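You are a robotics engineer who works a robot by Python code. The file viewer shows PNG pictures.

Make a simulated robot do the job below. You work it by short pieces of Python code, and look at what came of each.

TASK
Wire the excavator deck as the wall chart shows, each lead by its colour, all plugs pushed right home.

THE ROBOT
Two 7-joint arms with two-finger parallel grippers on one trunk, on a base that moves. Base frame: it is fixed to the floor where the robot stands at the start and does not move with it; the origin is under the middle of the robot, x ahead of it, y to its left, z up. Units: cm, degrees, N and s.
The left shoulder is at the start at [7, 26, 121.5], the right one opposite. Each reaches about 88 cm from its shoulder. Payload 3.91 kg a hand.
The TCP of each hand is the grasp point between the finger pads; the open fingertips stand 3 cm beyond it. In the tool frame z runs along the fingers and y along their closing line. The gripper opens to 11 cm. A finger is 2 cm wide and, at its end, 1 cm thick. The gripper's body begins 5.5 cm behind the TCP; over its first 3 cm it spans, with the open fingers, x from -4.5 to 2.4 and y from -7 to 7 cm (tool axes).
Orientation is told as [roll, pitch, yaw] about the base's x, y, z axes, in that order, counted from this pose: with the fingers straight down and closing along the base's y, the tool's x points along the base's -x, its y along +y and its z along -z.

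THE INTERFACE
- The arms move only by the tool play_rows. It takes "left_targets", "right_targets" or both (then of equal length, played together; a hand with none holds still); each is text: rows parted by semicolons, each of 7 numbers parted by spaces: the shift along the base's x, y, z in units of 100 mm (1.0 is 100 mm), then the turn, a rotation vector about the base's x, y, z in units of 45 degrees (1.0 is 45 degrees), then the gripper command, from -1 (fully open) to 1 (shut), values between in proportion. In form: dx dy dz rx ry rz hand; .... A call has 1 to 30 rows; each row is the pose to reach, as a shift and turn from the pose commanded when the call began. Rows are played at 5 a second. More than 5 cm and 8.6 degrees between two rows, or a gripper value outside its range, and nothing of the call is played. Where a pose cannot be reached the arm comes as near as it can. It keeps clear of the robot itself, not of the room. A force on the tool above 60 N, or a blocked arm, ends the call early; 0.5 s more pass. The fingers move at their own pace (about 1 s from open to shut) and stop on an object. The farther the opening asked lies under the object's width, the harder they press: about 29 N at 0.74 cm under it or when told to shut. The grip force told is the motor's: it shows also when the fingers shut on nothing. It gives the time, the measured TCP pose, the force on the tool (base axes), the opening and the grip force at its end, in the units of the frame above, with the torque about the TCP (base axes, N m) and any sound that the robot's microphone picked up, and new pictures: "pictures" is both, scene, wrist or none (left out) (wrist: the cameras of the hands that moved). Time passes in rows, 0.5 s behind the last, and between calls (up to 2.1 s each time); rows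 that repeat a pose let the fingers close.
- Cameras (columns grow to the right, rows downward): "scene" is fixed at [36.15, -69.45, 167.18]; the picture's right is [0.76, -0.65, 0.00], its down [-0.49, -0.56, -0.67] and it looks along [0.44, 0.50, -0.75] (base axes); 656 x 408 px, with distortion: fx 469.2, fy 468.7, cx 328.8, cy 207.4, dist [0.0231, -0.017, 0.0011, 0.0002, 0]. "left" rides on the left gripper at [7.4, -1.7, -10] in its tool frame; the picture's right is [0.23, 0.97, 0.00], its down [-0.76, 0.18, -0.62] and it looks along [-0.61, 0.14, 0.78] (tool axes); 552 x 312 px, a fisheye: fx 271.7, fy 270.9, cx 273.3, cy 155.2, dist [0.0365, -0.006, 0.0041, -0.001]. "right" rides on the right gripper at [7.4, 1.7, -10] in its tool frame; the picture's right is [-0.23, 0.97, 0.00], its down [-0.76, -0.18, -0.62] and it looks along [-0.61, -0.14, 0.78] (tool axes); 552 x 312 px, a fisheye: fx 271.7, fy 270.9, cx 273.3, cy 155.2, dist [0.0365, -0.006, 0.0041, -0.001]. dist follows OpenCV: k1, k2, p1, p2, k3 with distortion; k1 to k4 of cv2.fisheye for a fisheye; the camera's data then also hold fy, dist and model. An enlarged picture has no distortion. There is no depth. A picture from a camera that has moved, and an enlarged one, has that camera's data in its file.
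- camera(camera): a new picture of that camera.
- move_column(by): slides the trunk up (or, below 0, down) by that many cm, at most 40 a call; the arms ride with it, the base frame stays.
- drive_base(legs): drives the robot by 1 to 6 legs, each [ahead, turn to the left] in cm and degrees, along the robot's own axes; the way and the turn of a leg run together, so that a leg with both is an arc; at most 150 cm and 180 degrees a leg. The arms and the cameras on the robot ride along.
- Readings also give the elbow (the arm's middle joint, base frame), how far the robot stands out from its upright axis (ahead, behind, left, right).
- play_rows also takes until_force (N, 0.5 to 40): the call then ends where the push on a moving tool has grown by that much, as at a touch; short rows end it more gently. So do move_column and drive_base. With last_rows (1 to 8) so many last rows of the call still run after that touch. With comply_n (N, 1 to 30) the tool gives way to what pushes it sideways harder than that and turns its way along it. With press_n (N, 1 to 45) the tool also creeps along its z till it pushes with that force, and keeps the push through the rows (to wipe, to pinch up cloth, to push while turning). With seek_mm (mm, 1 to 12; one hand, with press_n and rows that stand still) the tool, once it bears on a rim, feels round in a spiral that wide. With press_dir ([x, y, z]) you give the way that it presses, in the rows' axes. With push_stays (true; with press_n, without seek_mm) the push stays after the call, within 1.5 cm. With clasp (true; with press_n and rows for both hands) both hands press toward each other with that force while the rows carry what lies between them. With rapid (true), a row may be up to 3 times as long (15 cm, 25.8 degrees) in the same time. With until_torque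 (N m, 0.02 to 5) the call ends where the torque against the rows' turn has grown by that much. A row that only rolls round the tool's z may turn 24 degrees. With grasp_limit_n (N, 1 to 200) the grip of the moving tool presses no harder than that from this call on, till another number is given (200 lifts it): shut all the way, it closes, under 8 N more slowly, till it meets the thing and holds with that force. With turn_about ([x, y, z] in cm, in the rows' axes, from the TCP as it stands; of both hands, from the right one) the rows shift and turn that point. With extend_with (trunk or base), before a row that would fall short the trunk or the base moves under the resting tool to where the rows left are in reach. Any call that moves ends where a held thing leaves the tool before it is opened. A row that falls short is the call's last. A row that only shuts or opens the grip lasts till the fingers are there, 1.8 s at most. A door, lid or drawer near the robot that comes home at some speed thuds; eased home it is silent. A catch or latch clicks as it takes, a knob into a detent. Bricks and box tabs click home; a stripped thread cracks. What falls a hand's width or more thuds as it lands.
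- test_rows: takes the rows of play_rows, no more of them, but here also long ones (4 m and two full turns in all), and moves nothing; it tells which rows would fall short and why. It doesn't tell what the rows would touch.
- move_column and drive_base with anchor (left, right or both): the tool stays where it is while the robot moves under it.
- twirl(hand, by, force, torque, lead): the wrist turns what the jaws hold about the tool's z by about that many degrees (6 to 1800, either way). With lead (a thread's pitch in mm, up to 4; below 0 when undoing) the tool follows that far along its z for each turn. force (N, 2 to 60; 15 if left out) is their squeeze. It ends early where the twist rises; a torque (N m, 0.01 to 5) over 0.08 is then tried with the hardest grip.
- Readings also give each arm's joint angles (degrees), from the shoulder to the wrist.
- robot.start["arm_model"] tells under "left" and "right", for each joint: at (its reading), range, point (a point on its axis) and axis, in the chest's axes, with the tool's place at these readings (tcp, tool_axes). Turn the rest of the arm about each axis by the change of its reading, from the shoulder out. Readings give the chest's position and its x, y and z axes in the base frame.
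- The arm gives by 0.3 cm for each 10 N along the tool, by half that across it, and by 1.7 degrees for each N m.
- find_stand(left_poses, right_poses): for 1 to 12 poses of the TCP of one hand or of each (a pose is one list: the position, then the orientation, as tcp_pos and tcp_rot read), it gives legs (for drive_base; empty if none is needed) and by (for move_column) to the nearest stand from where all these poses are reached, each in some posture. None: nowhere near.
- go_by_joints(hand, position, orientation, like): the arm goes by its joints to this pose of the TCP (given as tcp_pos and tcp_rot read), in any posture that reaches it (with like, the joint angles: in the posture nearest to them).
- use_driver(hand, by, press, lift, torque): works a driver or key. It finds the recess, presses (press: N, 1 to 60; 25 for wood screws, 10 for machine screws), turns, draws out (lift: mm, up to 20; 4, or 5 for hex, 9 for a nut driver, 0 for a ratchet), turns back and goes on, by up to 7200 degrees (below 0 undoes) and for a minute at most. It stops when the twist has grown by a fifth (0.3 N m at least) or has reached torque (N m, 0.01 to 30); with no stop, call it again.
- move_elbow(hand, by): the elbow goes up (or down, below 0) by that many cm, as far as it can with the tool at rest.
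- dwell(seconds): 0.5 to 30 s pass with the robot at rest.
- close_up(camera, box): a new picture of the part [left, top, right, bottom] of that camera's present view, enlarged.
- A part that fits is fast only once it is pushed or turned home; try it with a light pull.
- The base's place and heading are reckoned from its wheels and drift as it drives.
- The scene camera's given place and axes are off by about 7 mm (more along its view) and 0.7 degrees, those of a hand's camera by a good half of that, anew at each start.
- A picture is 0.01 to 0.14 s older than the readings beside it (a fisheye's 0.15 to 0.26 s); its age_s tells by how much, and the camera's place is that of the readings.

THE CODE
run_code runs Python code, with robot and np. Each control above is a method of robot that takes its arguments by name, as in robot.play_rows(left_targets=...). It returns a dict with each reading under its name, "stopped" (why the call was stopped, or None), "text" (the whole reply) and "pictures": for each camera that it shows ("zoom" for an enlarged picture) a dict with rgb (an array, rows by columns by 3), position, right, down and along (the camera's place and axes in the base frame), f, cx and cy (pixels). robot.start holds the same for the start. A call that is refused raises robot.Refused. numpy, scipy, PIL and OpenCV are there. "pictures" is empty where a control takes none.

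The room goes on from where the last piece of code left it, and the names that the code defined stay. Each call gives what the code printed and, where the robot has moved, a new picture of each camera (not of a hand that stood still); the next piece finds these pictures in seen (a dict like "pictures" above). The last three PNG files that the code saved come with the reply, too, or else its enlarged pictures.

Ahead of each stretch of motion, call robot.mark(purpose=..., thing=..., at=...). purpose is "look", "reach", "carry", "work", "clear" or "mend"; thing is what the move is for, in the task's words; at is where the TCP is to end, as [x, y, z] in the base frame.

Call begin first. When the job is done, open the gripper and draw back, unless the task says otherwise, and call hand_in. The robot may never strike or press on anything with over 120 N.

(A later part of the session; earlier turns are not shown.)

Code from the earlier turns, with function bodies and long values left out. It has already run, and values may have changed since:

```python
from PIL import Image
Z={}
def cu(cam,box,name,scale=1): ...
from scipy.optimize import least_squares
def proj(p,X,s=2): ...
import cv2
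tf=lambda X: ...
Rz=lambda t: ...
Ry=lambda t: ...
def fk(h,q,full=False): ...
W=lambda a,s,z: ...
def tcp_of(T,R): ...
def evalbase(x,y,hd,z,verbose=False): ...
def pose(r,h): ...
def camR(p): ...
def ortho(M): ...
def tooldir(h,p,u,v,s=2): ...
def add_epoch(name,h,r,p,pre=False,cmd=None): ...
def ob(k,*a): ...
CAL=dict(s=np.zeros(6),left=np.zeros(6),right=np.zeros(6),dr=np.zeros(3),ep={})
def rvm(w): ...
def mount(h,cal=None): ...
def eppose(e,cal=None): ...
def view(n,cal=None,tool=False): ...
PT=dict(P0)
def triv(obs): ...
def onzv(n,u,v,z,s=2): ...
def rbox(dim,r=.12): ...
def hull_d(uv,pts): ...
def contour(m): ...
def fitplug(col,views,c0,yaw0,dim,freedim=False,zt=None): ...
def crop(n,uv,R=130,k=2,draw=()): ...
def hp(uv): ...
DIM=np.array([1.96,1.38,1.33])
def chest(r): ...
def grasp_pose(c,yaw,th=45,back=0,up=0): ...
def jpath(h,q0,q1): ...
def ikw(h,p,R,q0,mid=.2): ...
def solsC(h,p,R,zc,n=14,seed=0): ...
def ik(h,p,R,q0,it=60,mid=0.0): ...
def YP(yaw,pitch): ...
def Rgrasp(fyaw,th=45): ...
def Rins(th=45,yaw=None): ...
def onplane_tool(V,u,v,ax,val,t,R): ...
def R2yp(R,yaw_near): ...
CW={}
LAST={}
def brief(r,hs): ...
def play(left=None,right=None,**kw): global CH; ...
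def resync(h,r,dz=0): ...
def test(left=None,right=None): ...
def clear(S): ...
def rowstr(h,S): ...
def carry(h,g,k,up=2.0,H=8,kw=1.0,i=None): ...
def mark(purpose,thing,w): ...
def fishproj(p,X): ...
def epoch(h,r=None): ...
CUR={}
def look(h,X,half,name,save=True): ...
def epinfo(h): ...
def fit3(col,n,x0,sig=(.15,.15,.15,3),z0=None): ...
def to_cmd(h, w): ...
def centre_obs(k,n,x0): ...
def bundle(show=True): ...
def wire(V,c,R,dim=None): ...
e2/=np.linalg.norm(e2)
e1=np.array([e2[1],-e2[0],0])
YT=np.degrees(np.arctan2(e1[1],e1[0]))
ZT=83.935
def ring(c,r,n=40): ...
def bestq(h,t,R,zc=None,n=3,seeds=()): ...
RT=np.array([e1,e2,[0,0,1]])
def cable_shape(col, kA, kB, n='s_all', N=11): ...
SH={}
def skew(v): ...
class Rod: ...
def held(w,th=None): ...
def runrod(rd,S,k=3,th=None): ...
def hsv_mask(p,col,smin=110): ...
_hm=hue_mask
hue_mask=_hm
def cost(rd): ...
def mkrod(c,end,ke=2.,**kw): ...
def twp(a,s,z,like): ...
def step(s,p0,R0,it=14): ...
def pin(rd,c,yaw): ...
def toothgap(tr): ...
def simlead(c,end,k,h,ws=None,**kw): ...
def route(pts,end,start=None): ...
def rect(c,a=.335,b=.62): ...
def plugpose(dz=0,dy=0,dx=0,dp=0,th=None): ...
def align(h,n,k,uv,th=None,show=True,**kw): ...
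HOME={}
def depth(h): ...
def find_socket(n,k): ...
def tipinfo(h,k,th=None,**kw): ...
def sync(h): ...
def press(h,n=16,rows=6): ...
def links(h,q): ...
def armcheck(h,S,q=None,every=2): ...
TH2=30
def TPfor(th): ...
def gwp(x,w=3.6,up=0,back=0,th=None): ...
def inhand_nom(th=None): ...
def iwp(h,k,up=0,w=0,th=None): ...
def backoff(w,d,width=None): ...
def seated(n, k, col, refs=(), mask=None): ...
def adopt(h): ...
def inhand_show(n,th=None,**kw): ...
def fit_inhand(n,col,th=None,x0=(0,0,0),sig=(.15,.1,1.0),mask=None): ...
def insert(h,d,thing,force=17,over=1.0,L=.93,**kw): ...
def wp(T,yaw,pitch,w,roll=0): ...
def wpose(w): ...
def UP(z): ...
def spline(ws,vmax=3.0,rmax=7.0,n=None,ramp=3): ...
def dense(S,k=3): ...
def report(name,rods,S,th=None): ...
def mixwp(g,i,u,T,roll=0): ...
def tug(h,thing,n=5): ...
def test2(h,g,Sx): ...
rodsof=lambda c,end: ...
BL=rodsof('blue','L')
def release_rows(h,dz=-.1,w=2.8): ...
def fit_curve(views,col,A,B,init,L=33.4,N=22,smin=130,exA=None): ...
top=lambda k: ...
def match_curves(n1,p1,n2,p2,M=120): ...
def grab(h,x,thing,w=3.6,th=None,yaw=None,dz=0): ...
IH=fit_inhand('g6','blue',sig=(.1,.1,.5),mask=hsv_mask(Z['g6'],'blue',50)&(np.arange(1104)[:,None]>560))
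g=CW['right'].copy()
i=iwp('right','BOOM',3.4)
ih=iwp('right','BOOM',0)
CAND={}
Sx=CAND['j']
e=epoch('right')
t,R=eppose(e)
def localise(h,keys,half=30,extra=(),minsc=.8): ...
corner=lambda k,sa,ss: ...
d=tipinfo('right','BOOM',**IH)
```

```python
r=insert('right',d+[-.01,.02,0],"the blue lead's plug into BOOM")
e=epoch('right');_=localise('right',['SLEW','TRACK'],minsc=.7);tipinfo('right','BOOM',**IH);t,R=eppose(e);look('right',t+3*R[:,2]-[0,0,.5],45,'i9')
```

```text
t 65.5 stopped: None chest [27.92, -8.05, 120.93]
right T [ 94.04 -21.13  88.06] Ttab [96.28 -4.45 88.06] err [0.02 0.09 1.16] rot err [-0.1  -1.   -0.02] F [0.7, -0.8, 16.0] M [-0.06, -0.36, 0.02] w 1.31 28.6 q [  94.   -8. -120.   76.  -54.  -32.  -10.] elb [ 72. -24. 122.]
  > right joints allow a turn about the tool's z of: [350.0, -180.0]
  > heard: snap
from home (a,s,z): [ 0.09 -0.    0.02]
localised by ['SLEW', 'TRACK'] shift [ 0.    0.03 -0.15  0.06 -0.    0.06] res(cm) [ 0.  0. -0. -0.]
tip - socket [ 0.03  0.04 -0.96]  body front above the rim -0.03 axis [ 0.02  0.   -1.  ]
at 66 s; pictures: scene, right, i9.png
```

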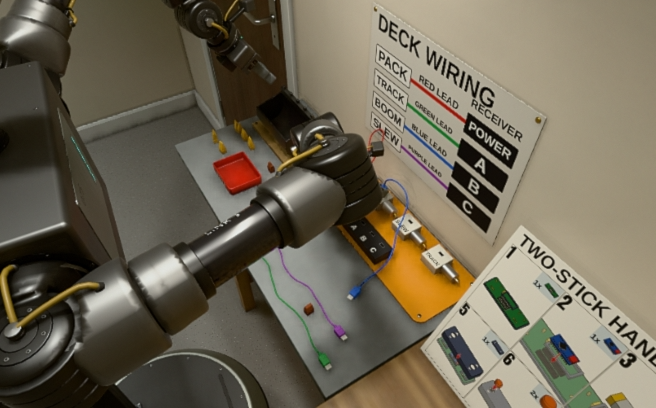

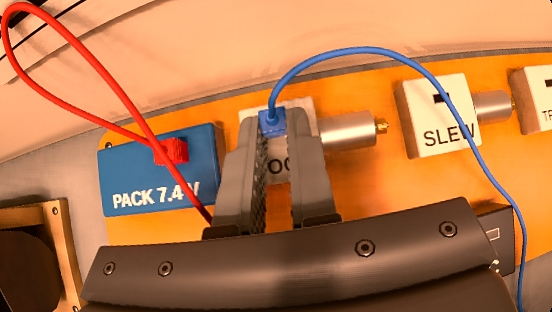

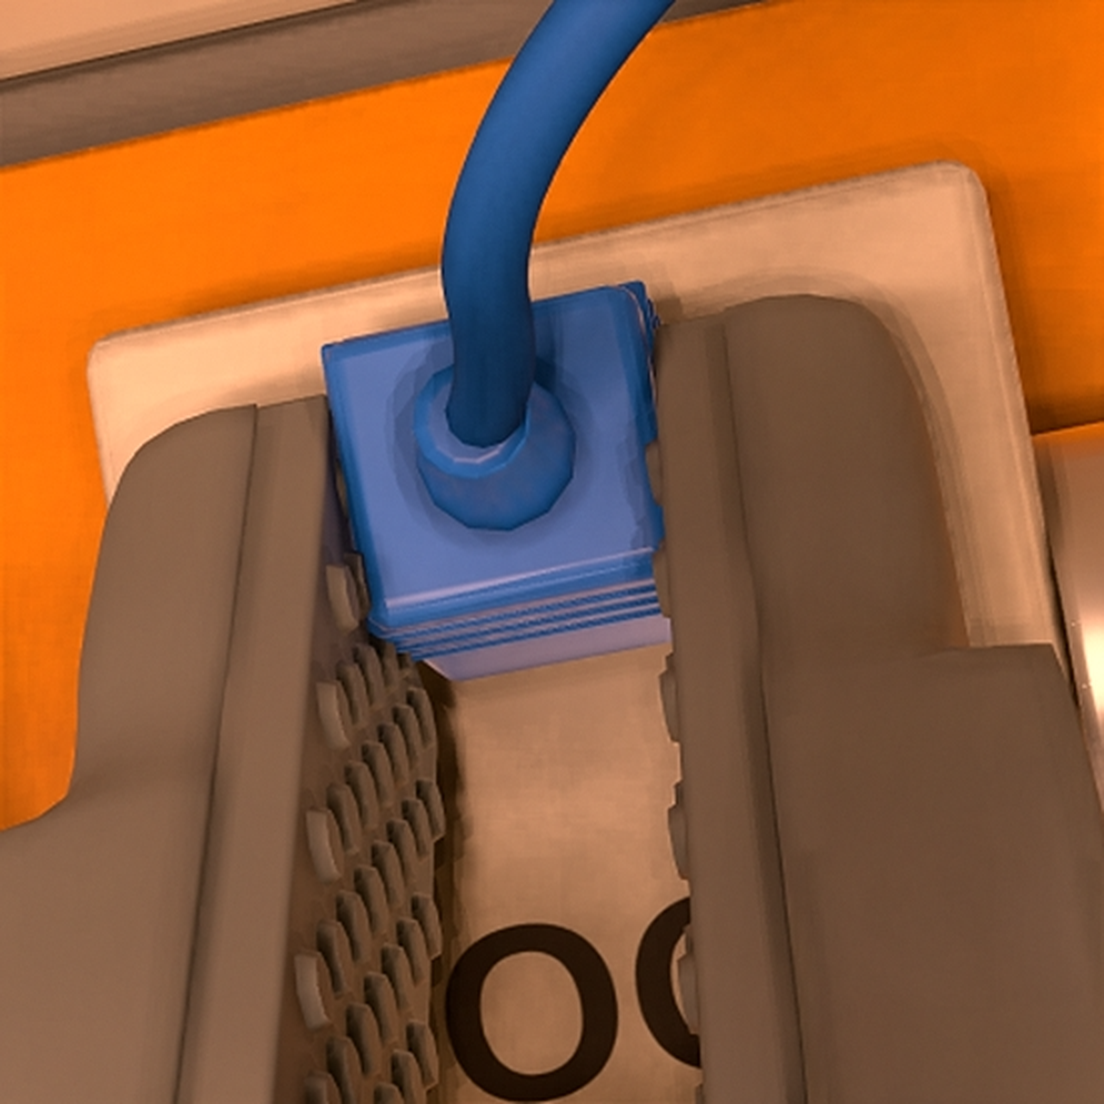

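```python
def tug_from_press(h,thing,dist):
    S=np.array([CW[h]+UP(dist*u) for u in(.35,.7,.9,1,1,1)]);mark('work',thing+', light pull',HOME[h]);r=play(**{h:S});depth(h);return r
r=tug_from_press('right',"the blue lead's plug in BOOM",1.3)
e=epoch('right');_=localise('right',['SLEW','TRACK'],minsc=.7);tipinfo('right','BOOM',**IH)
cu('scene',[320,255,400,325],'s6',2)
```

```text
t 66.8 stopped: None chest [28.14, -7.99, 120.89]
right T [ 94.06 -21.1   88.  ] Ttab [96.29 -4.42 88.  ] err [ 0.03  0.12 -0.21] rot err [0.01 0.51 0.15] F [3.8, 0.4, -6.8] M [0.03, 0.04, 0.02] w 1.31 29.3 q [  94.   -8. -120.   76.  -54.  -31.  -10.] elb [ 71. -24. 122.]
  > left_mean force: [0.07, 0.58, 0.26]
  > right_mean force: [3.54, 0.22, -6.86]
  > right joints allow a turn about the tool's z of: [360.0, -180.0]
from home (a,s,z): [ 0.1   0.03 -0.04]
localised by ['SLEW', 'TRACK'] shift [ 0.04 -0.05 -0.13  0.06 -0.01  0.07] res(cm) [ 0.  0. -0. -0.]
tip - socket [ 0.    0.02 -1.  ]  body front above the rim -0.07 axis [-0.01  0.   -1.  ]
s6 2761.5 144.4 -280.1 (412, 656, 3)
at 67 s; pictures: scene, left, s6.png
```

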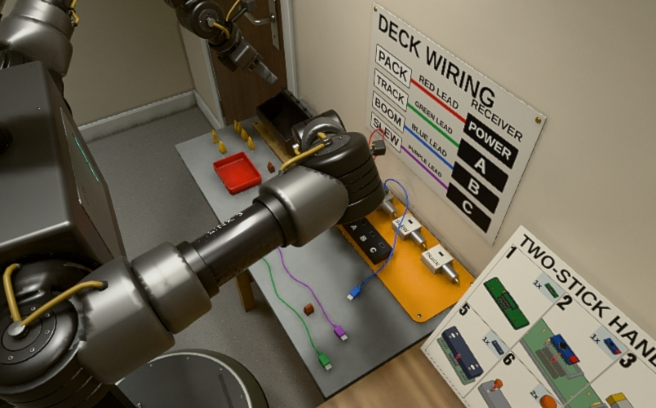

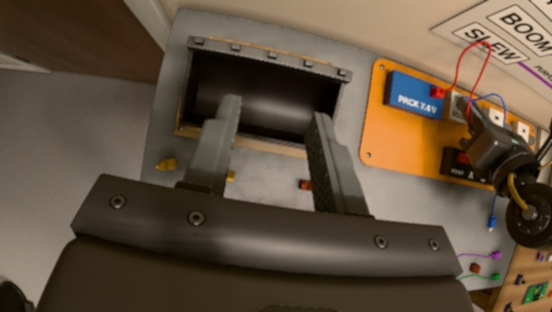

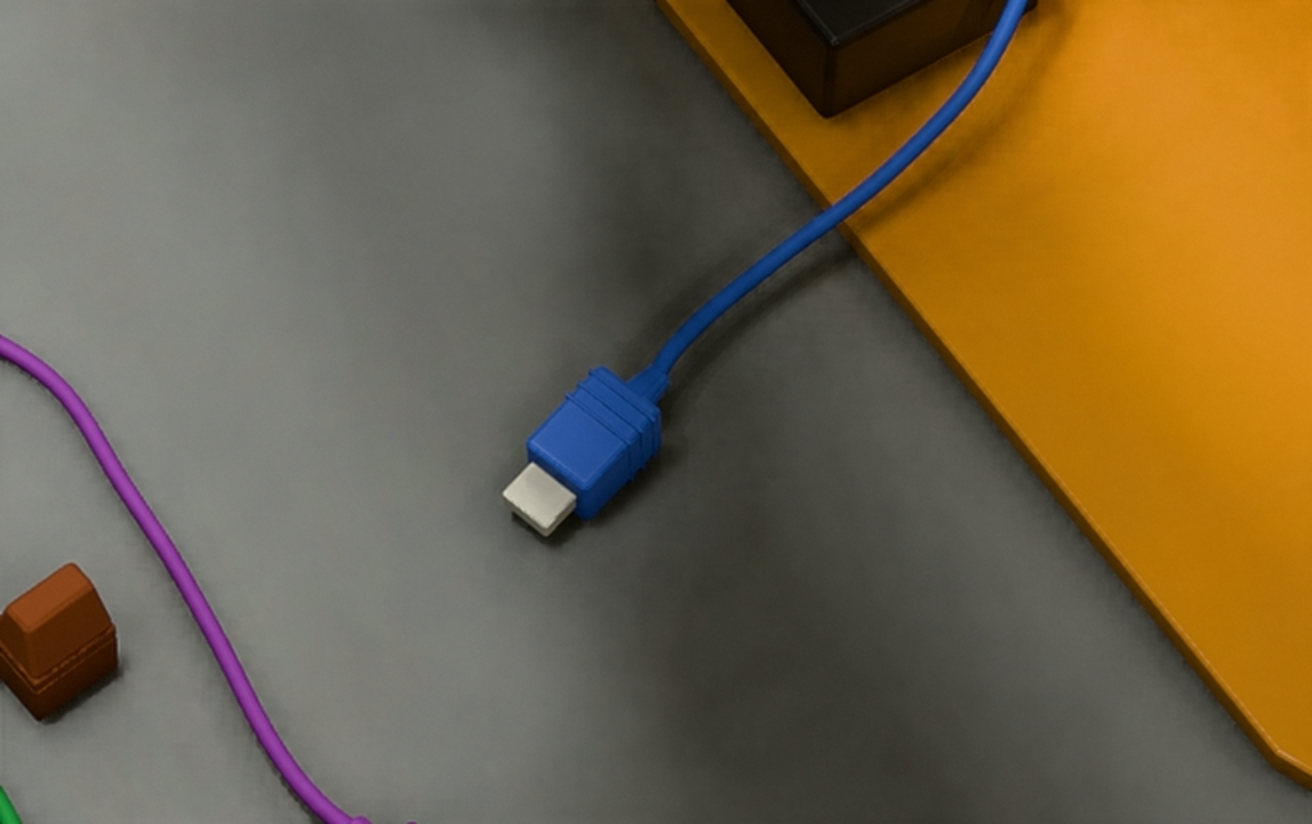

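```python
def fit_free(n,col,uv,yaw0,smin=110):
    global hue_mask
    hue_mask=lambda p,c:hsv_mask(p,c,smin)
    try:x,e_,M=fitplug(col,[n],onzv(n,*uv,ZT+.665),yaw0,DIM)
    finally:hue_mask=_hm
    u=hp(proj(view(n),M));Image.fromarray(crop(n,u.mean(0),R=150,k=2,draw=[(u,(255,255,0))])).save('ov.png');print(x[:3],tf(np.r_[x[:2],0]),'yaw',x[2]-YT);return x
XB=fit_free('s6','blue',(595,442),193)
Rr=release_rows('right',-.3);c0=Rr[-1]
g1=gwp(XB,up=3,th=TH2);g=gwp(XB,th=TH2,w=0)
S2=spline([c0,backoff(c0,8,3)+UP(1),wp(W(80,-15,99),(c0[3]+g1[3])/2,8,3.6),g1+UP(5),g1],vmax=2.8,rmax=7);print(len(S2))
q=armcheck('right',np.vstack([S2,g]),every=3);test(right=S2)
i=iwp('right','B',3.4,th=TH2);Sx=spline([g,g+UP(6),mixwp(g,i,.5,(79,-18,96)),i+UP(3),i],vmax=2.4,rmax=7);armcheck('right',np.vstack([Sx,iwp('right','B',0,th=TH2)]),q,every=3)
test(right=np.vstack([S2[::2],Sx]))
```

```text
[ 72.21 -35.08 186.58] [ 77.21 -21.98   0.  ] yaw 196.5935573959596
17
  T [95.8 -4.6 88.4] [170.  43.   3.   0.] hand a<96.6 s -11.6..2.4 z>87.8 arm a<89.1 z>96.0 [  93.   -7. -117.   77.  -57.  -33.  -11.] 0.0
  T [91.5 -5.8 92.8] [171.  39.   3.   0.] hand a<92.3 s -12.9..1.2 z>92.2 arm a<85.7 z>101.1 [  97.   -2. -108.   90.  -69.  -32.   -4.] 0.0
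  T [ 85.3 -10.4  96.1] [175.  22.   3.   0.] hand a<89.4 s -17.9..-3.5 z>95.7 arm a<83.6 z>106.9 [ 104.    6. -105.  100.  -72.  -10.   -6.] 0.0
  T [ 81.1 -15.4  96.1] [180.   2.   3.   0.] hand a<90.9 s -22.8..-8.2 z>96.1 arm a<85.9 z>108.1 [ 108.   10. -109.   96.  -72.   14.  -19.] 0.0
  T [ 78.4 -19.8  93.5] [184. -19.   4.   0.] hand a<92.6 s -26.4..-11.4 z>93.2 arm a<90.7 z>104.6 [ 107.    5. -122.   82.  -74.   36.  -38.] 0.0
  T [ 77.4 -21.9  88.3] [187. -30.   4.   0.] hand a<93.4 s -28.0..-12.8 z>87.8 arm a<93.4 z>98.1 [ 101.   -3. -135.   68.  -75.   48.  -51.] 0.0
  T [ 77.3 -21.9  84.6] [187. -30.   0.   0.] hand a<93.4 s -28.0..-12.9 z>84.1 arm a<93.4 z>94.4 [  97.   -4. -137.   65.  -73.   47.  -51.] 0.0
every row is in reach
  T [ 77.3 -21.9  85.2] [187. -30.   0.   0.] hand a<93.4 s -28.0..-12.9 z>84.7 arm a<93.4 z>95.0 [  97.   -4. -136.   65.  -74.   47.  -51.] 0.0
  T [ 77.8 -21.2  90.1] [185. -21.   0.   0.] hand a<92.4 s -27.7..-12.7 z>89.8 arm a<91.0 z>101.0 [ 104.    5. -125.   80.  -72.   36.  -40.] 0.0
  T [ 79.1 -19.3  93.2] [181.  -1.   0.   0.] hand a<89.7 s -26.6..-11.9 z>93.2 arm a<85.1 z>105.2 [ 108.   14. -116.  101.  -66.   15.  -21.] 0.0
  T [ 81.2 -17.4  94.4] [178.  19.   0.   0.] hand a<86.3 s -25.1..-10.5 z>94.1 arm a<80.4 z>105.5 [ 109.   16. -114.  114.  -63.   -9.   -6.] 0.0
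  T [ 84.  -15.3  94.6] [174.  39.   0.   0.] hand a<84.9 s -23.0..-8.6 z>94.0 arm a<78.1 z>102.9 [ 107.   10. -118.  119.  -67.  -35.   10.] 0.0
  T [ 87.1 -13.4  93. ] [170.  57.   0.   0.] hand a<87.6 s -20.5..-6.4 z>92.2 arm a<78.9 z>97.4 [ 101.   -4. -127.  114.  -79.  -57.   33.] 0.0
  T [ 87.6 -13.1  88.1] [170.  60.   0.   0.] hand a<88.1 s -20.1..-6.1 z>87.2 arm a<79.3 z>91.8 [  94.   -5. -131.  107.  -78.  -64.   33.] 0.0
every row is in reach
at 67 s; pictures: scene, ov.png
```

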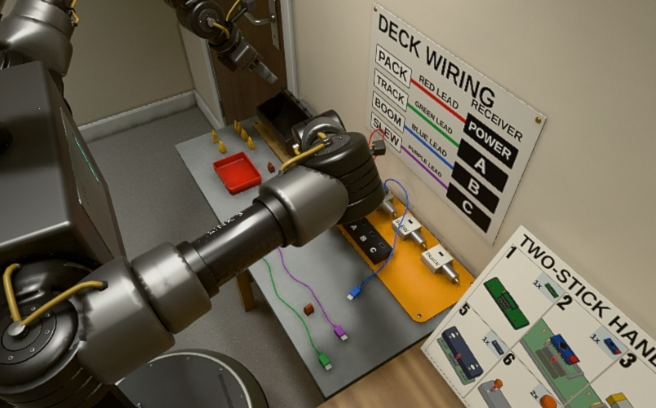

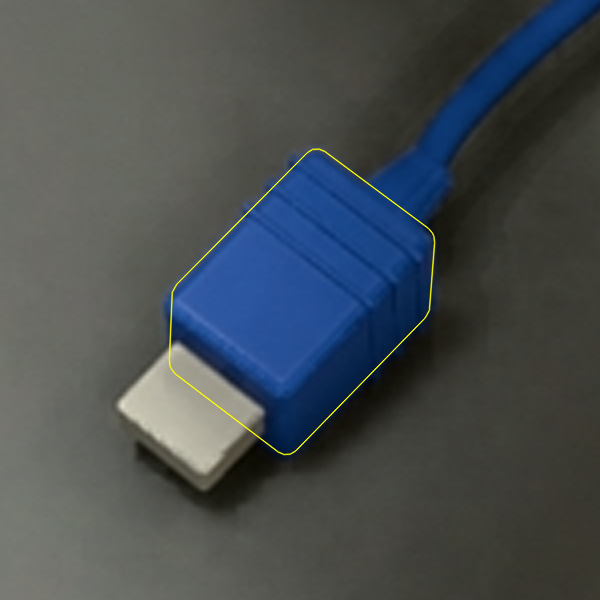

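```python
mark('clear',"the blue lead's plug in BOOM",c0);r=play(right=Rr[:2])
mark('reach',"the blue lead's other plug",g);r=play(right=S2)
def pregrasp_look(h,X,col,name,sig=(.25,.25,.12,5),smin=90):
    global hue_mask
    epoch(h);look(h,np.r_[X[:2],85.2],45,name)
    hue_mask=lambda p,c:hsv_mask(p,c,smin)
    try:x,uv=fit3(col,name,X,sig=sig)
    finally:hue_mask=_hm
    print(x,x-np.r_[X[:3],ZT]);Image.fromarray(crop(name,uv.mean(0),R=300,k=1,draw=[(uv,(255,255,0))])).save('ov.png');return x
x=pregrasp_look('right',XB,'blue','g7')
```

```text
t 67.9 stopped: None chest [28.1, -8.06, 120.85]
right T [ 93.8  -21.03  88.17] Ttab [96.03 -4.4  88.17] err [-0.23  0.19  0.26] rot err [0.09 0.49 0.22] F [-0.2, 0.0, -0.1] M [-0.02, 0.01, -0.04] w 2.79 0.0 q [  94.   -8. -120.   77.  -55.  -31.  -10.] elb [ 72. -24. 122.]
  > right joints allow a turn about the tool's z of: [360.0, -180.0]
t 71.8 stopped: None chest [28.15, -8.09, 120.91]
right T [ 72.2  -35.04  87.61] Ttab [ 77.19 -21.95  87.61] err [-0.15  0.02  0.04] rot err [ 0.09  0.01 -0.03] F [0.2, -0.2, -0.2] M [0.0, 0.0, 0.01] w 3.6 0.0 q [ 100.   -3. -135.   68.  -75.   48.  -50.] elb [ 71. -29. 126.]
  > right joints allow a turn about the tool's z of: [220.0, -130.0]
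[ 72.06 -35.11 185.18  83.89] [-0.16 -0.03 -1.4  -0.05]
at 72 s; pictures: scene, right, g7.png, ov.png
```

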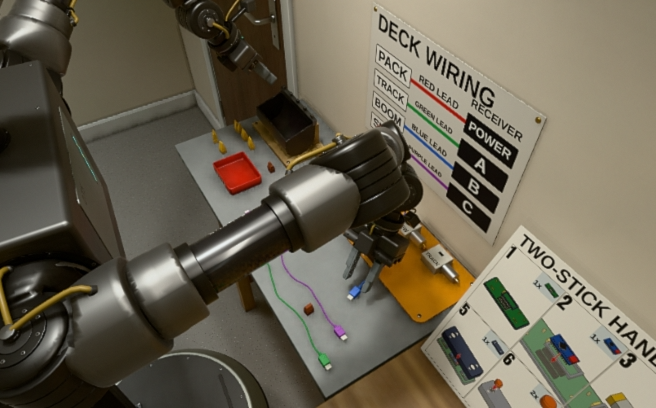

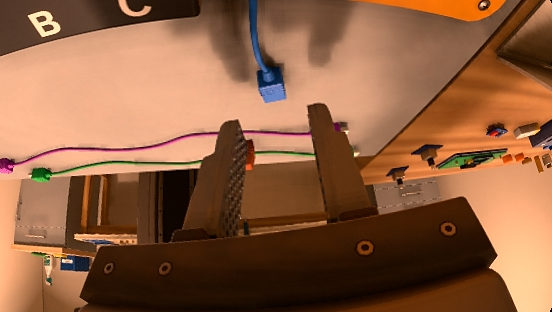

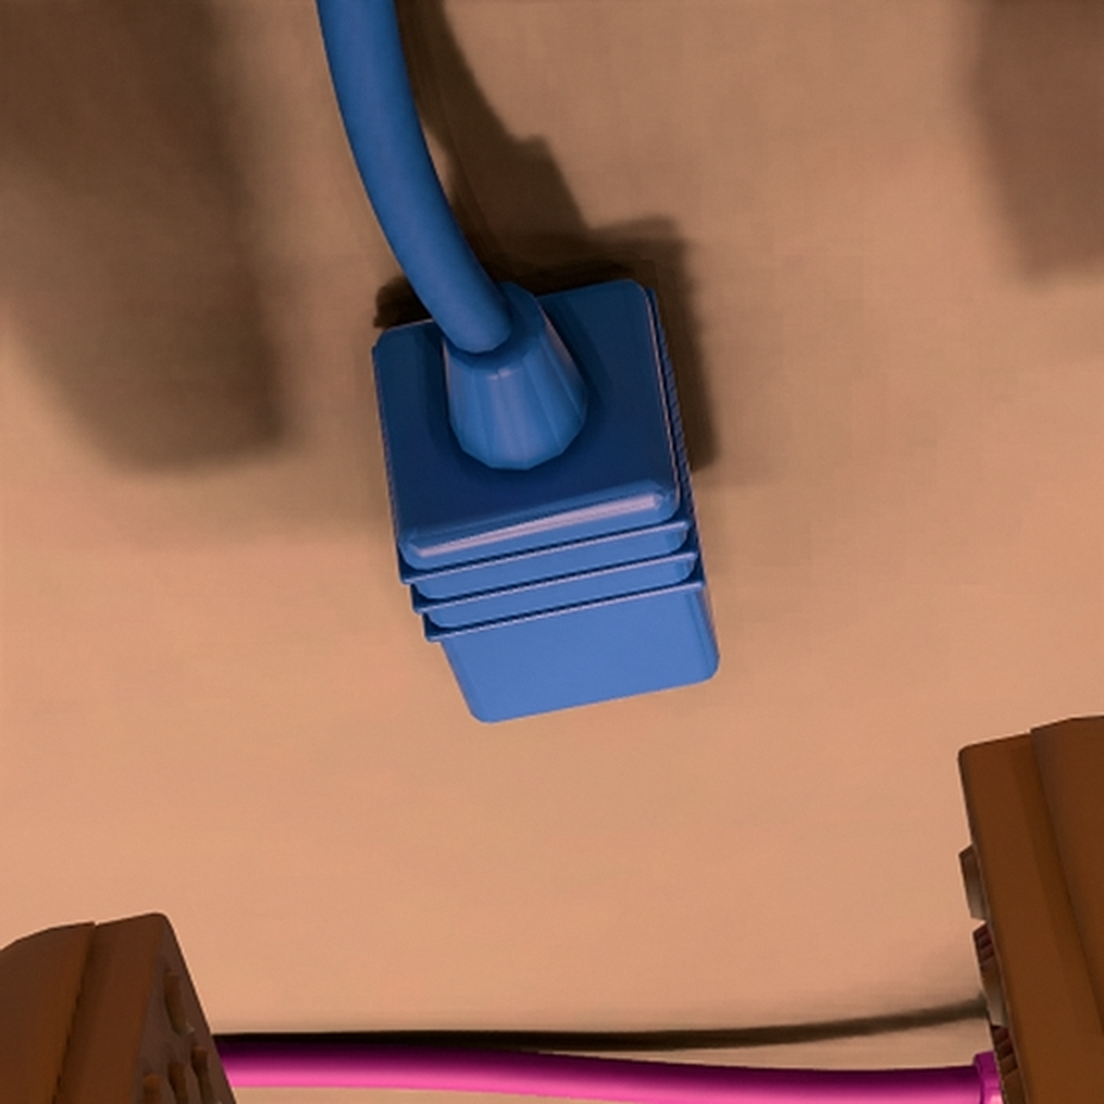

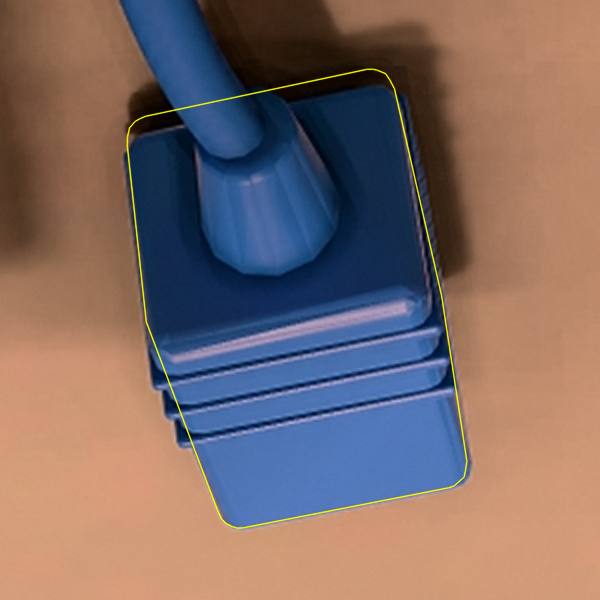

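```python
def fit5(mask,n,x0,sig=(.25,.25,5,.1,5)):
    # x, y, yaw, table height, nose-down tilt (about the front bottom edge)
    C=contour(mask);V=view(n);x0=np.r_[x0[:3],ZT,0];x=x0.copy();sg=np.array(sig);B=rbox(DIM)
    def model(x):
        Rp=Rz(x[2])@Ry(x[4]);P=B@Rp.T;return P+[x[0],x[1],x[3]-P[:,2].min()]
    ppc=np.ptp(proj(V,model(x)),axis=0).mean()/2
    for th in(.6,.3,.15,.08,.04):
        sel=C[np.abs(hull_d(proj(V,model(x)),C))<th*ppc];k=np.sqrt(12/len(sel))
        def res(x):
            d=(hull_d(proj(V,model(x)),sel)+.5);s=th*ppc/4
            return np.r_[np.sign(d)*np.sqrt(np.log1p((d/s)**2))*k,(x-x0)/sg/max(1,s/3)]
        x=least_squares(res,x).x
    return x,hp(proj(V,model(x)))
def plugmask(n,col):
    im=cv2.resize(np.asarray(Z[n]['rgb']),None,fx=2,fy=2,interpolation=cv2.INTER_CUBIC).astype(float);R,G,B=im[...,0],im[...,1],im[...,2]
    return {'blue':B>R*.85+3,'green':G>R*1.05+3,'purple':(B>G*1.15+3)&(R>G*1.15)}[col]
x5,uv=fit5(plugmask('g7','blue'),'g7',x);print(x5);Image.fromarray(crop('g7',uv.mean(0),R=300,k=1,draw=[(uv,(255,255,0))])).save('ov.png')
```

```text
[ 72.16 -35.11 185.8   83.95   5.63]
at 72 s; pictures: ov.png
```

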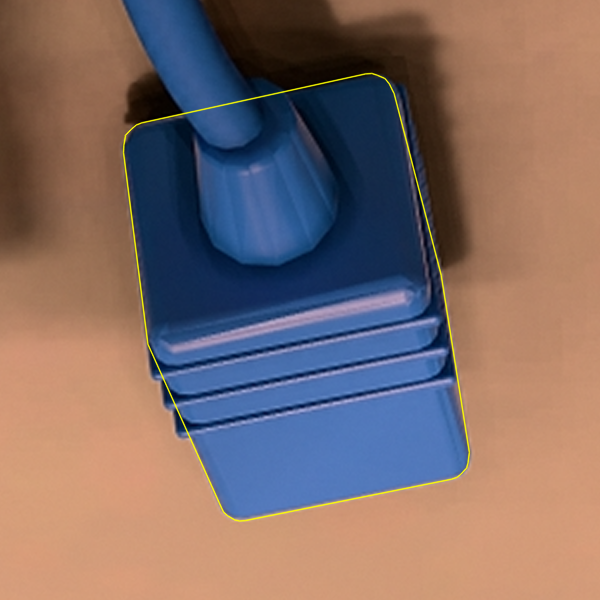

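```python
r=grab('right',x5[:4],"the blue lead's other plug",th=TH2)
e=epoch('right');t,R=eppose(e);look('right',t+3*R[:,2],40,'g8')
IH=fit_inhand('g8','blue',TH2,x0=(0,.09,5),sig=(.08,.08,5),mask=plugmask('g8','blue'));inhand_show('g8',TH2,**IH)
```

```text
t 74.3 stopped: None chest [28.16, -8.09, 120.91]
right T [ 72.42 -35.17  84.65] Ttab [ 77.43 -22.04  84.65] err [ 0.12 -0.07  0.06] rot err [0.34 0.04 0.1 ] F [0.0, -0.4, -1.1] M [-0.01, 0.03, -0.01] w 1.3 29.0 q [  96.   -4. -137.   64.  -73.   47.  -51.] elb [ 72. -28. 123.]
  > left_mean force: [0.17, -0.11, -0.67]
  > right_mean force: [0.64, -0.06, -0.5]
  > right joints allow a turn about the tool's z of: [230.0, -130.0]
in hand dx,dz,dp [0.02 0.13 6.46]
at 74 s; pictures: scene, right, g8.png, ih.png
```

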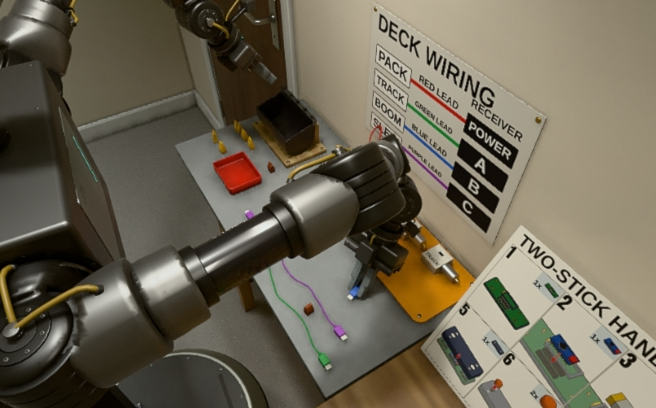

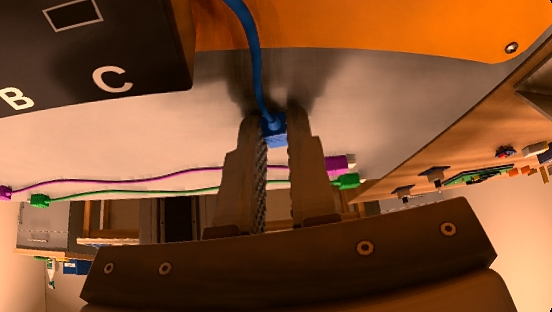

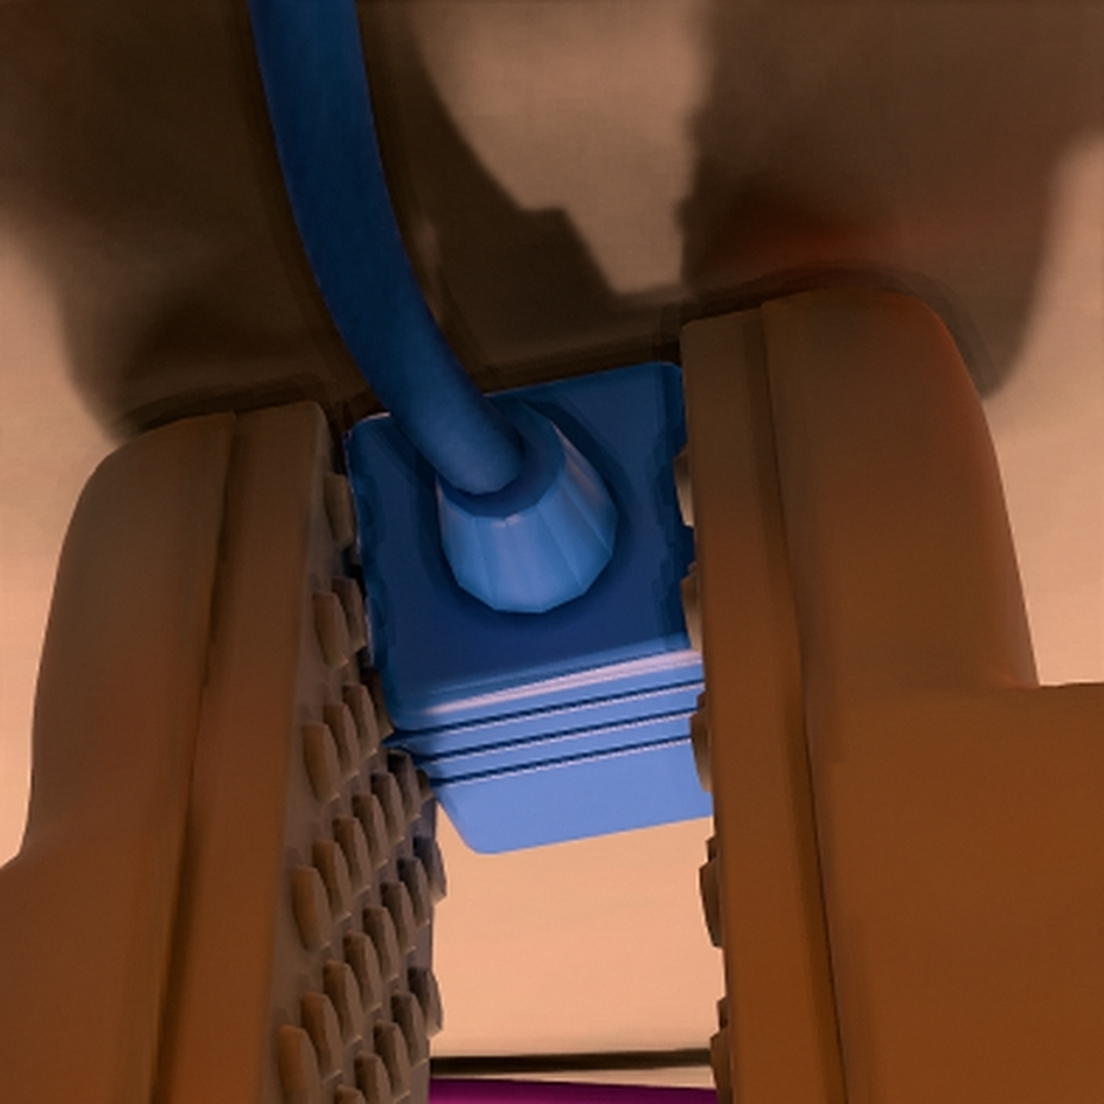

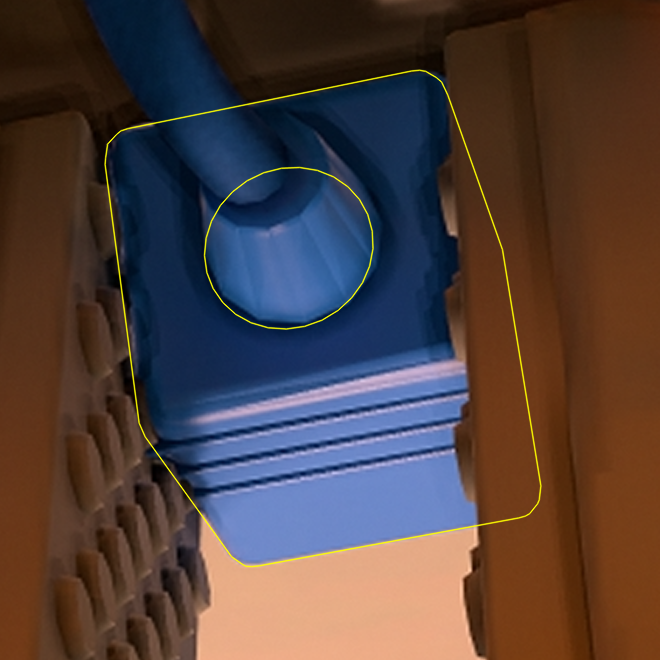

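```python
def iwp2(h,k,up,th,IH,yaw=None):
    c,Rp=plugpose(th=th,**IH);w=wp([0,0,0],(YT+(-180 if h=='left' else 180)) if yaw is None else yaw,90-th-IH.get('dp',0),0);R=wpose(w)[1]
    t=PT[k]+[0,0,DIM[0]/2+up]-R@c;w[:3]=t+3*R[:,2]
    print('axis',tf(R@Rp[:,0]),'finger corner above the rim at home',round((t+R@[-1,0,3])[2]-PT[k][2]-up,2));return w
adopt('right');g=CW['right'].copy();i=iwp2('right','B',3.2,TH2,IH)
Sx=spline([g,g+UP(6),mixwp(g,i,.5,(79,-18,96)),i+UP(3),i],vmax=2.4,rmax=7);test(right=Sx)
mark('carry',"the blue lead's other plug to B",i);r=play(right=Sx)
def preinsert_look(h,k,col,th,IH,name,keys,extra=()):
    e=epoch(h);localise(h,keys,extra=extra);t,R=eppose(e);look(h,t+3*R[:,2]-[0,0,1.5],55,name)
    I2=fit_inhand(name,col,th,x0=(IH['dx'],IH['dz'],IH['dp']),sig=(.03,.05,1),mask=plugmask(name,col))
    d=align(h,name,k,proj(view(name),PT[k]),th=th,**IH);return d,I2
d,I2=preinsert_look('right','B','blue',TH2,IH,'i10',['A','C','SLEW','TRACK'])
```

```text
axis [-0. -0. -1.] finger corner above the rim at home 0.32
every row is in reach
t 78.2 stopped: None chest [28.12, -8.04, 120.77]
right T [ 84.12 -28.15  91.55] Ttab [ 87.73 -13.09  91.55] err [ 0.02 -0.01  0.25] rot err [ 0.05 -0.07 -0.2 ] F [-0.2, -0.1, -0.5] M [0.01, 0.03, -0.02] w 1.29 28.8 q [ 101.   -2. -126.  111.  -71.  -53.   24.] elb [ 71. -29. 126.]
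  > right joints allow a turn about the tool's z of: [150.0, -200.0]
  not seen A 0.06
  not seen SLEW 0.79
localised by ['C', 'TRACK'] shift [ 0.08 -0.01 -0.15  0.05  0.02  0.03] res(cm) [ 0. -0. -0.  0.]
in hand dx,dz,dp [0.02 0.14 6.31]
socket vs map [0. 0. 0.] tip - socket [0.06 0.01 2.28] axis [ 0.  0. -1.] wide [-0. -1. -0.]
at 78 s; pictures: scene, right, i10.png, ov.png
```

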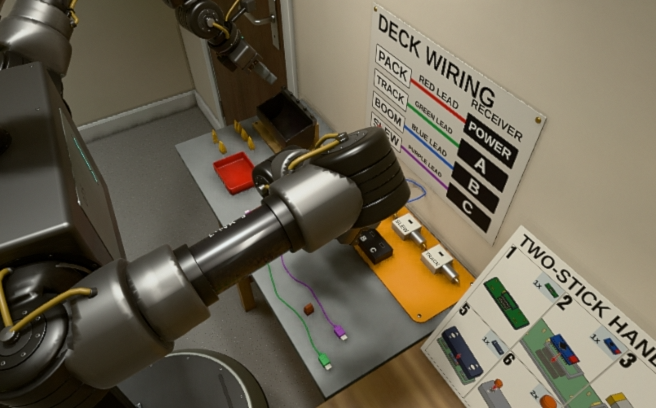

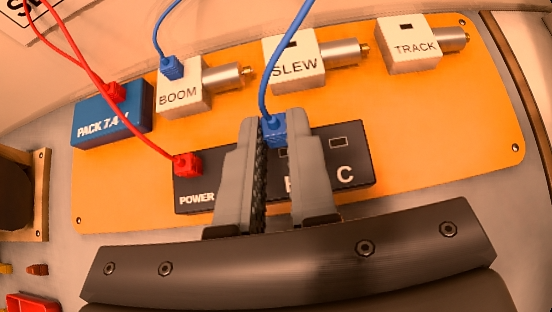

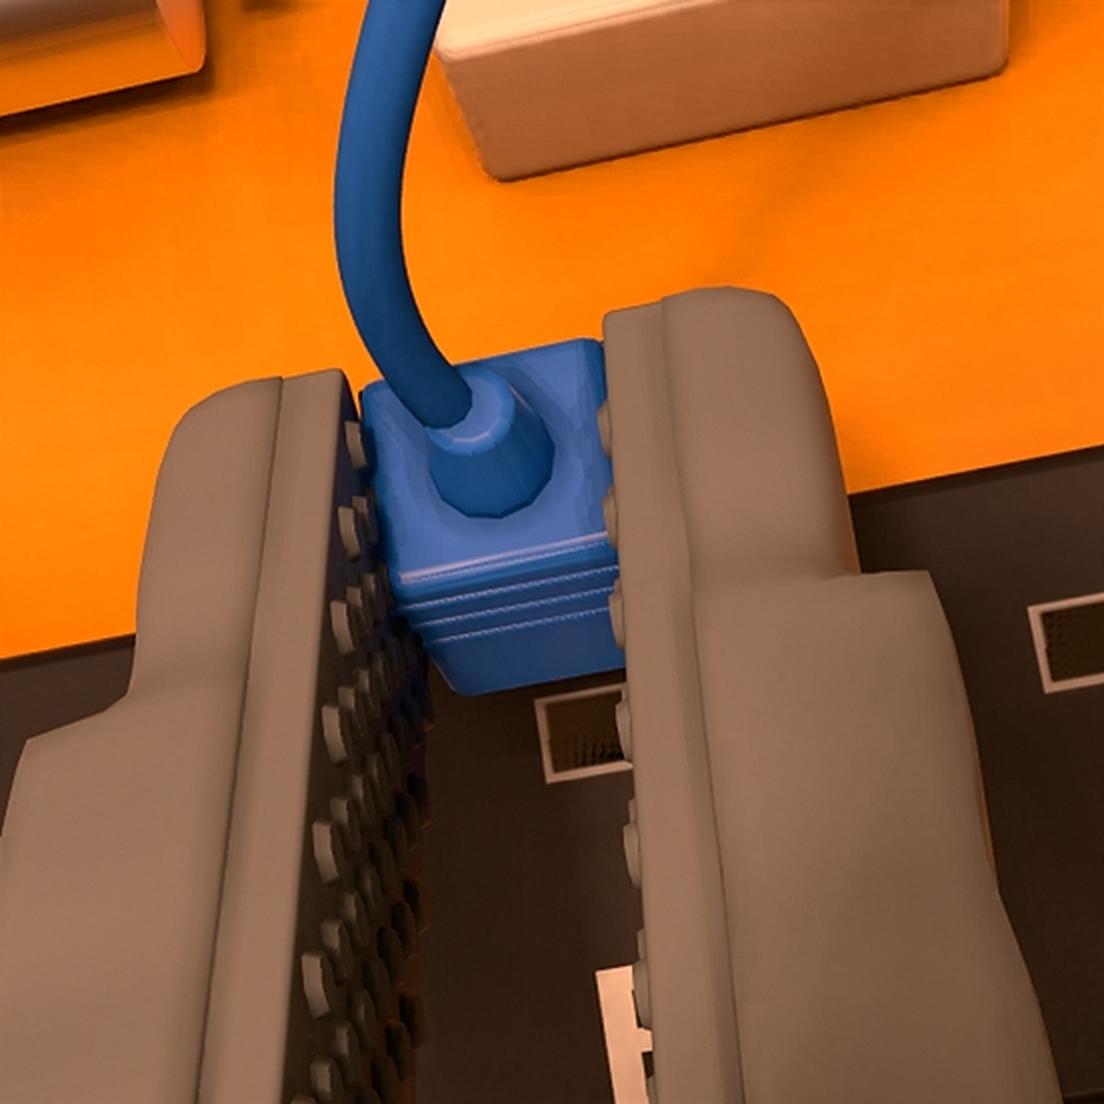

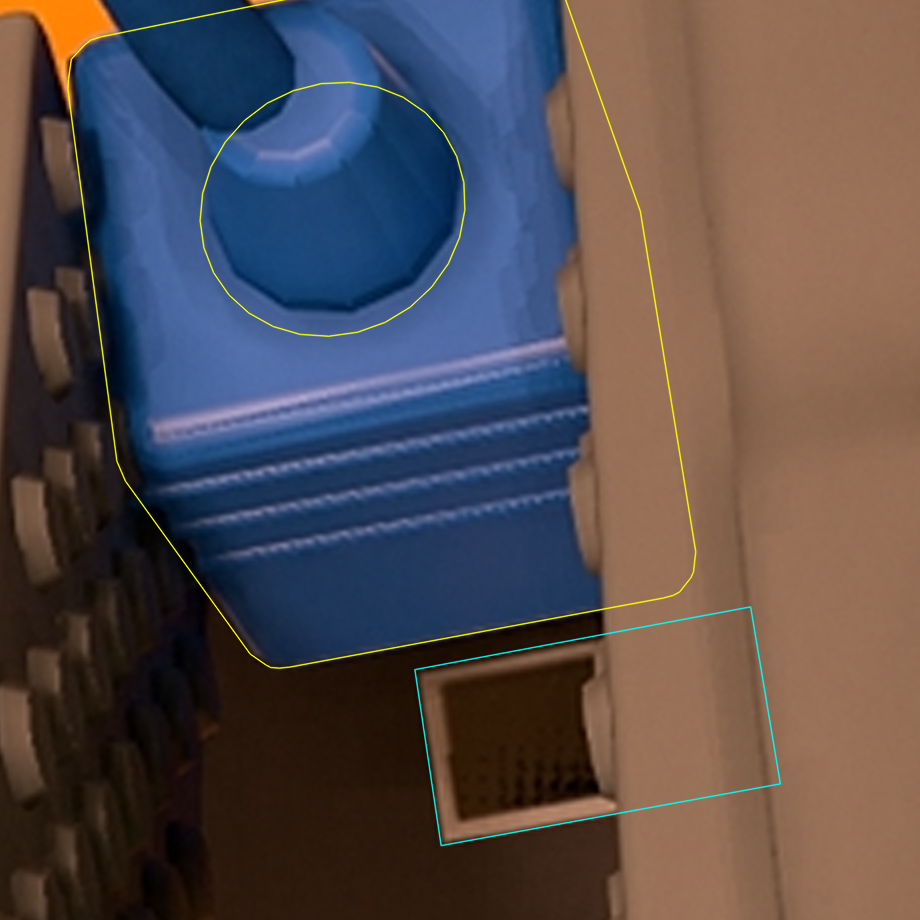

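```python
r=insert('right',d,"the blue lead's plug into B")
e=epoch('right');_=localise('right',['A','C','SLEW','TRACK'],minsc=.75);tipinfo('right','B',th=TH2,**IH);t,R=eppose(e);look('right',t+3*R[:,2]-[0,0,.5],45,'i11')
```

```text
t 82.2 stopped: stopped in row 17 (right hand): the force on the tool changed by as much as was asked; the commanded pose now lies on the row's line, as far along as the tool got chest [28.12, -8.17, 120.77]
right T [ 84.06 -28.12  88.35] Ttab [ 87.66 -13.07  88.35] err [-0.04  0.03  1.22] rot err [-0.34 -0.61  0.09] F [0.0, -0.2, 3.7] M [-0.04, -0.07, 0.02] w 1.29 29.3 q [  97.   -3. -128.  108.  -69.  -57.   22.] elb [ 72. -29. 123.]
  > right joints allow a turn about the tool's z of: [160.0, -200.0]
  > heard: snap
  > stopped in row 17 (right hand): the force on the tool changed by as much as was asked; the commanded pose now lies on the row's line, as far along as the tool got
from home (a,s,z): [-0.    0.03  0.  ]
localised by ['A', 'C', 'SLEW'] shift [ 0.05  0.07 -0.1   0.07  0.1  -0.1 ] res(cm) [-0.01 -0.01  0.   -0.    0.01  0.01]
tip - socket [-0.    0.02 -0.87]  body front above the rim 0.06 axis [ 0.01 -0.   -1.  ]
at 82 s; pictures: scene, right, i11.png
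```

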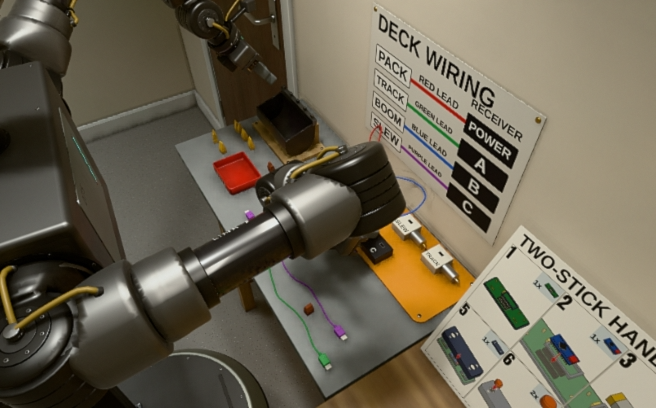

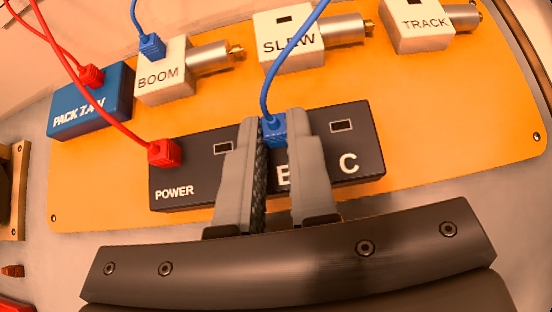

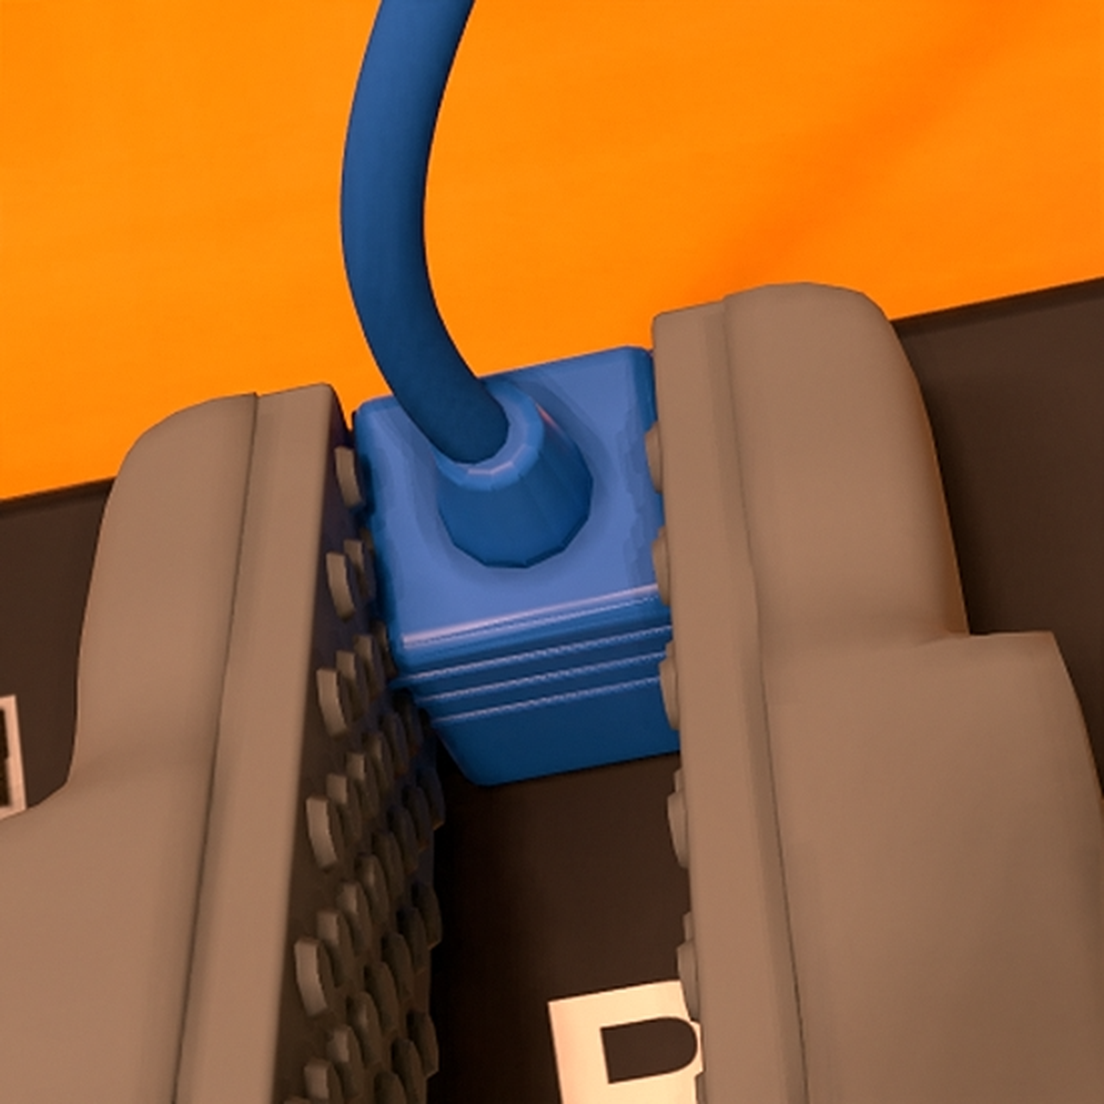

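```python
def tug(h,thing,pull=4.5):
    n=float(np.clip(LAST[h][h+'_ft_force'][2],0,8)+pull);sync(h);S=np.array([CW[h]+UP(.15*j) for j in range(1,9)])
    mark('work',thing+', light pull',CW[h]);r=play(**{h:S},until_force=n);depth(h);sync(h);return r
r=tug('right',"the blue lead's plug in B")
e=epoch('right');_=localise('right',['A','C','SLEW','TRACK'],minsc=.75);tipinfo('right','B',th=TH2,**IH)
cu('scene',[215,190,365,380],'s7',2)
im=cv2.resize(np.asarray(Z['s7']['rgb']),None,fx=2,fy=2)
for c in('purple','green'):
    for P in SH[c]:cv2.circle(im,tuple(proj(view('s7'),np.r_[P[:2],ZT+.3]@RT).astype(int).tolist()),3,(255,255,0),-1)
Image.fromarray(im).save('s7.png')
```

```text
t 83.7 stopped: stopped in row 5 (right hand): the force on the tool changed by as much as was asked; the commanded pose now lies on the row's line, as far along as the tool got chest [28.15, -8.01, 120.93]
right T [ 83.93 -28.18  88.49] Ttab [ 87.56 -13.15  88.49] err [-0.16 -0.04 -0.82] rot err [ 0.01 -0.26 -0.  ] F [0.5, -0.7, 1.2] M [-0.01, -0.09, 0.0] w 1.29 29.5 q [  97.   -2. -128.  108.  -69.  -56.   22.] elb [ 72. -29. 123.]
  > right joints allow a turn about the tool's z of: [160.0, -200.0]
  > stopped in row 5 (right hand): the force on the tool changed by as much as was asked; the commanded pose now lies on the row's line, as far along as the tool got
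from home (a,s,z): [-0.11 -0.05  0.15]
  not seen A 0.73
localised by ['C', 'SLEW'] shift [ 0.14  0.01 -0.11  0.01  0.02 -0.03] res(cm) [-0. -0.  0.  0.]
tip - socket [ 0.01 -0.   -0.7 ]  body front above the rim 0.23 axis [ 0.  0. -1.]
s7 1019.3 412.1 37.7 (412, 656, 3)
at 84 s; pictures: scene, s7.png
```

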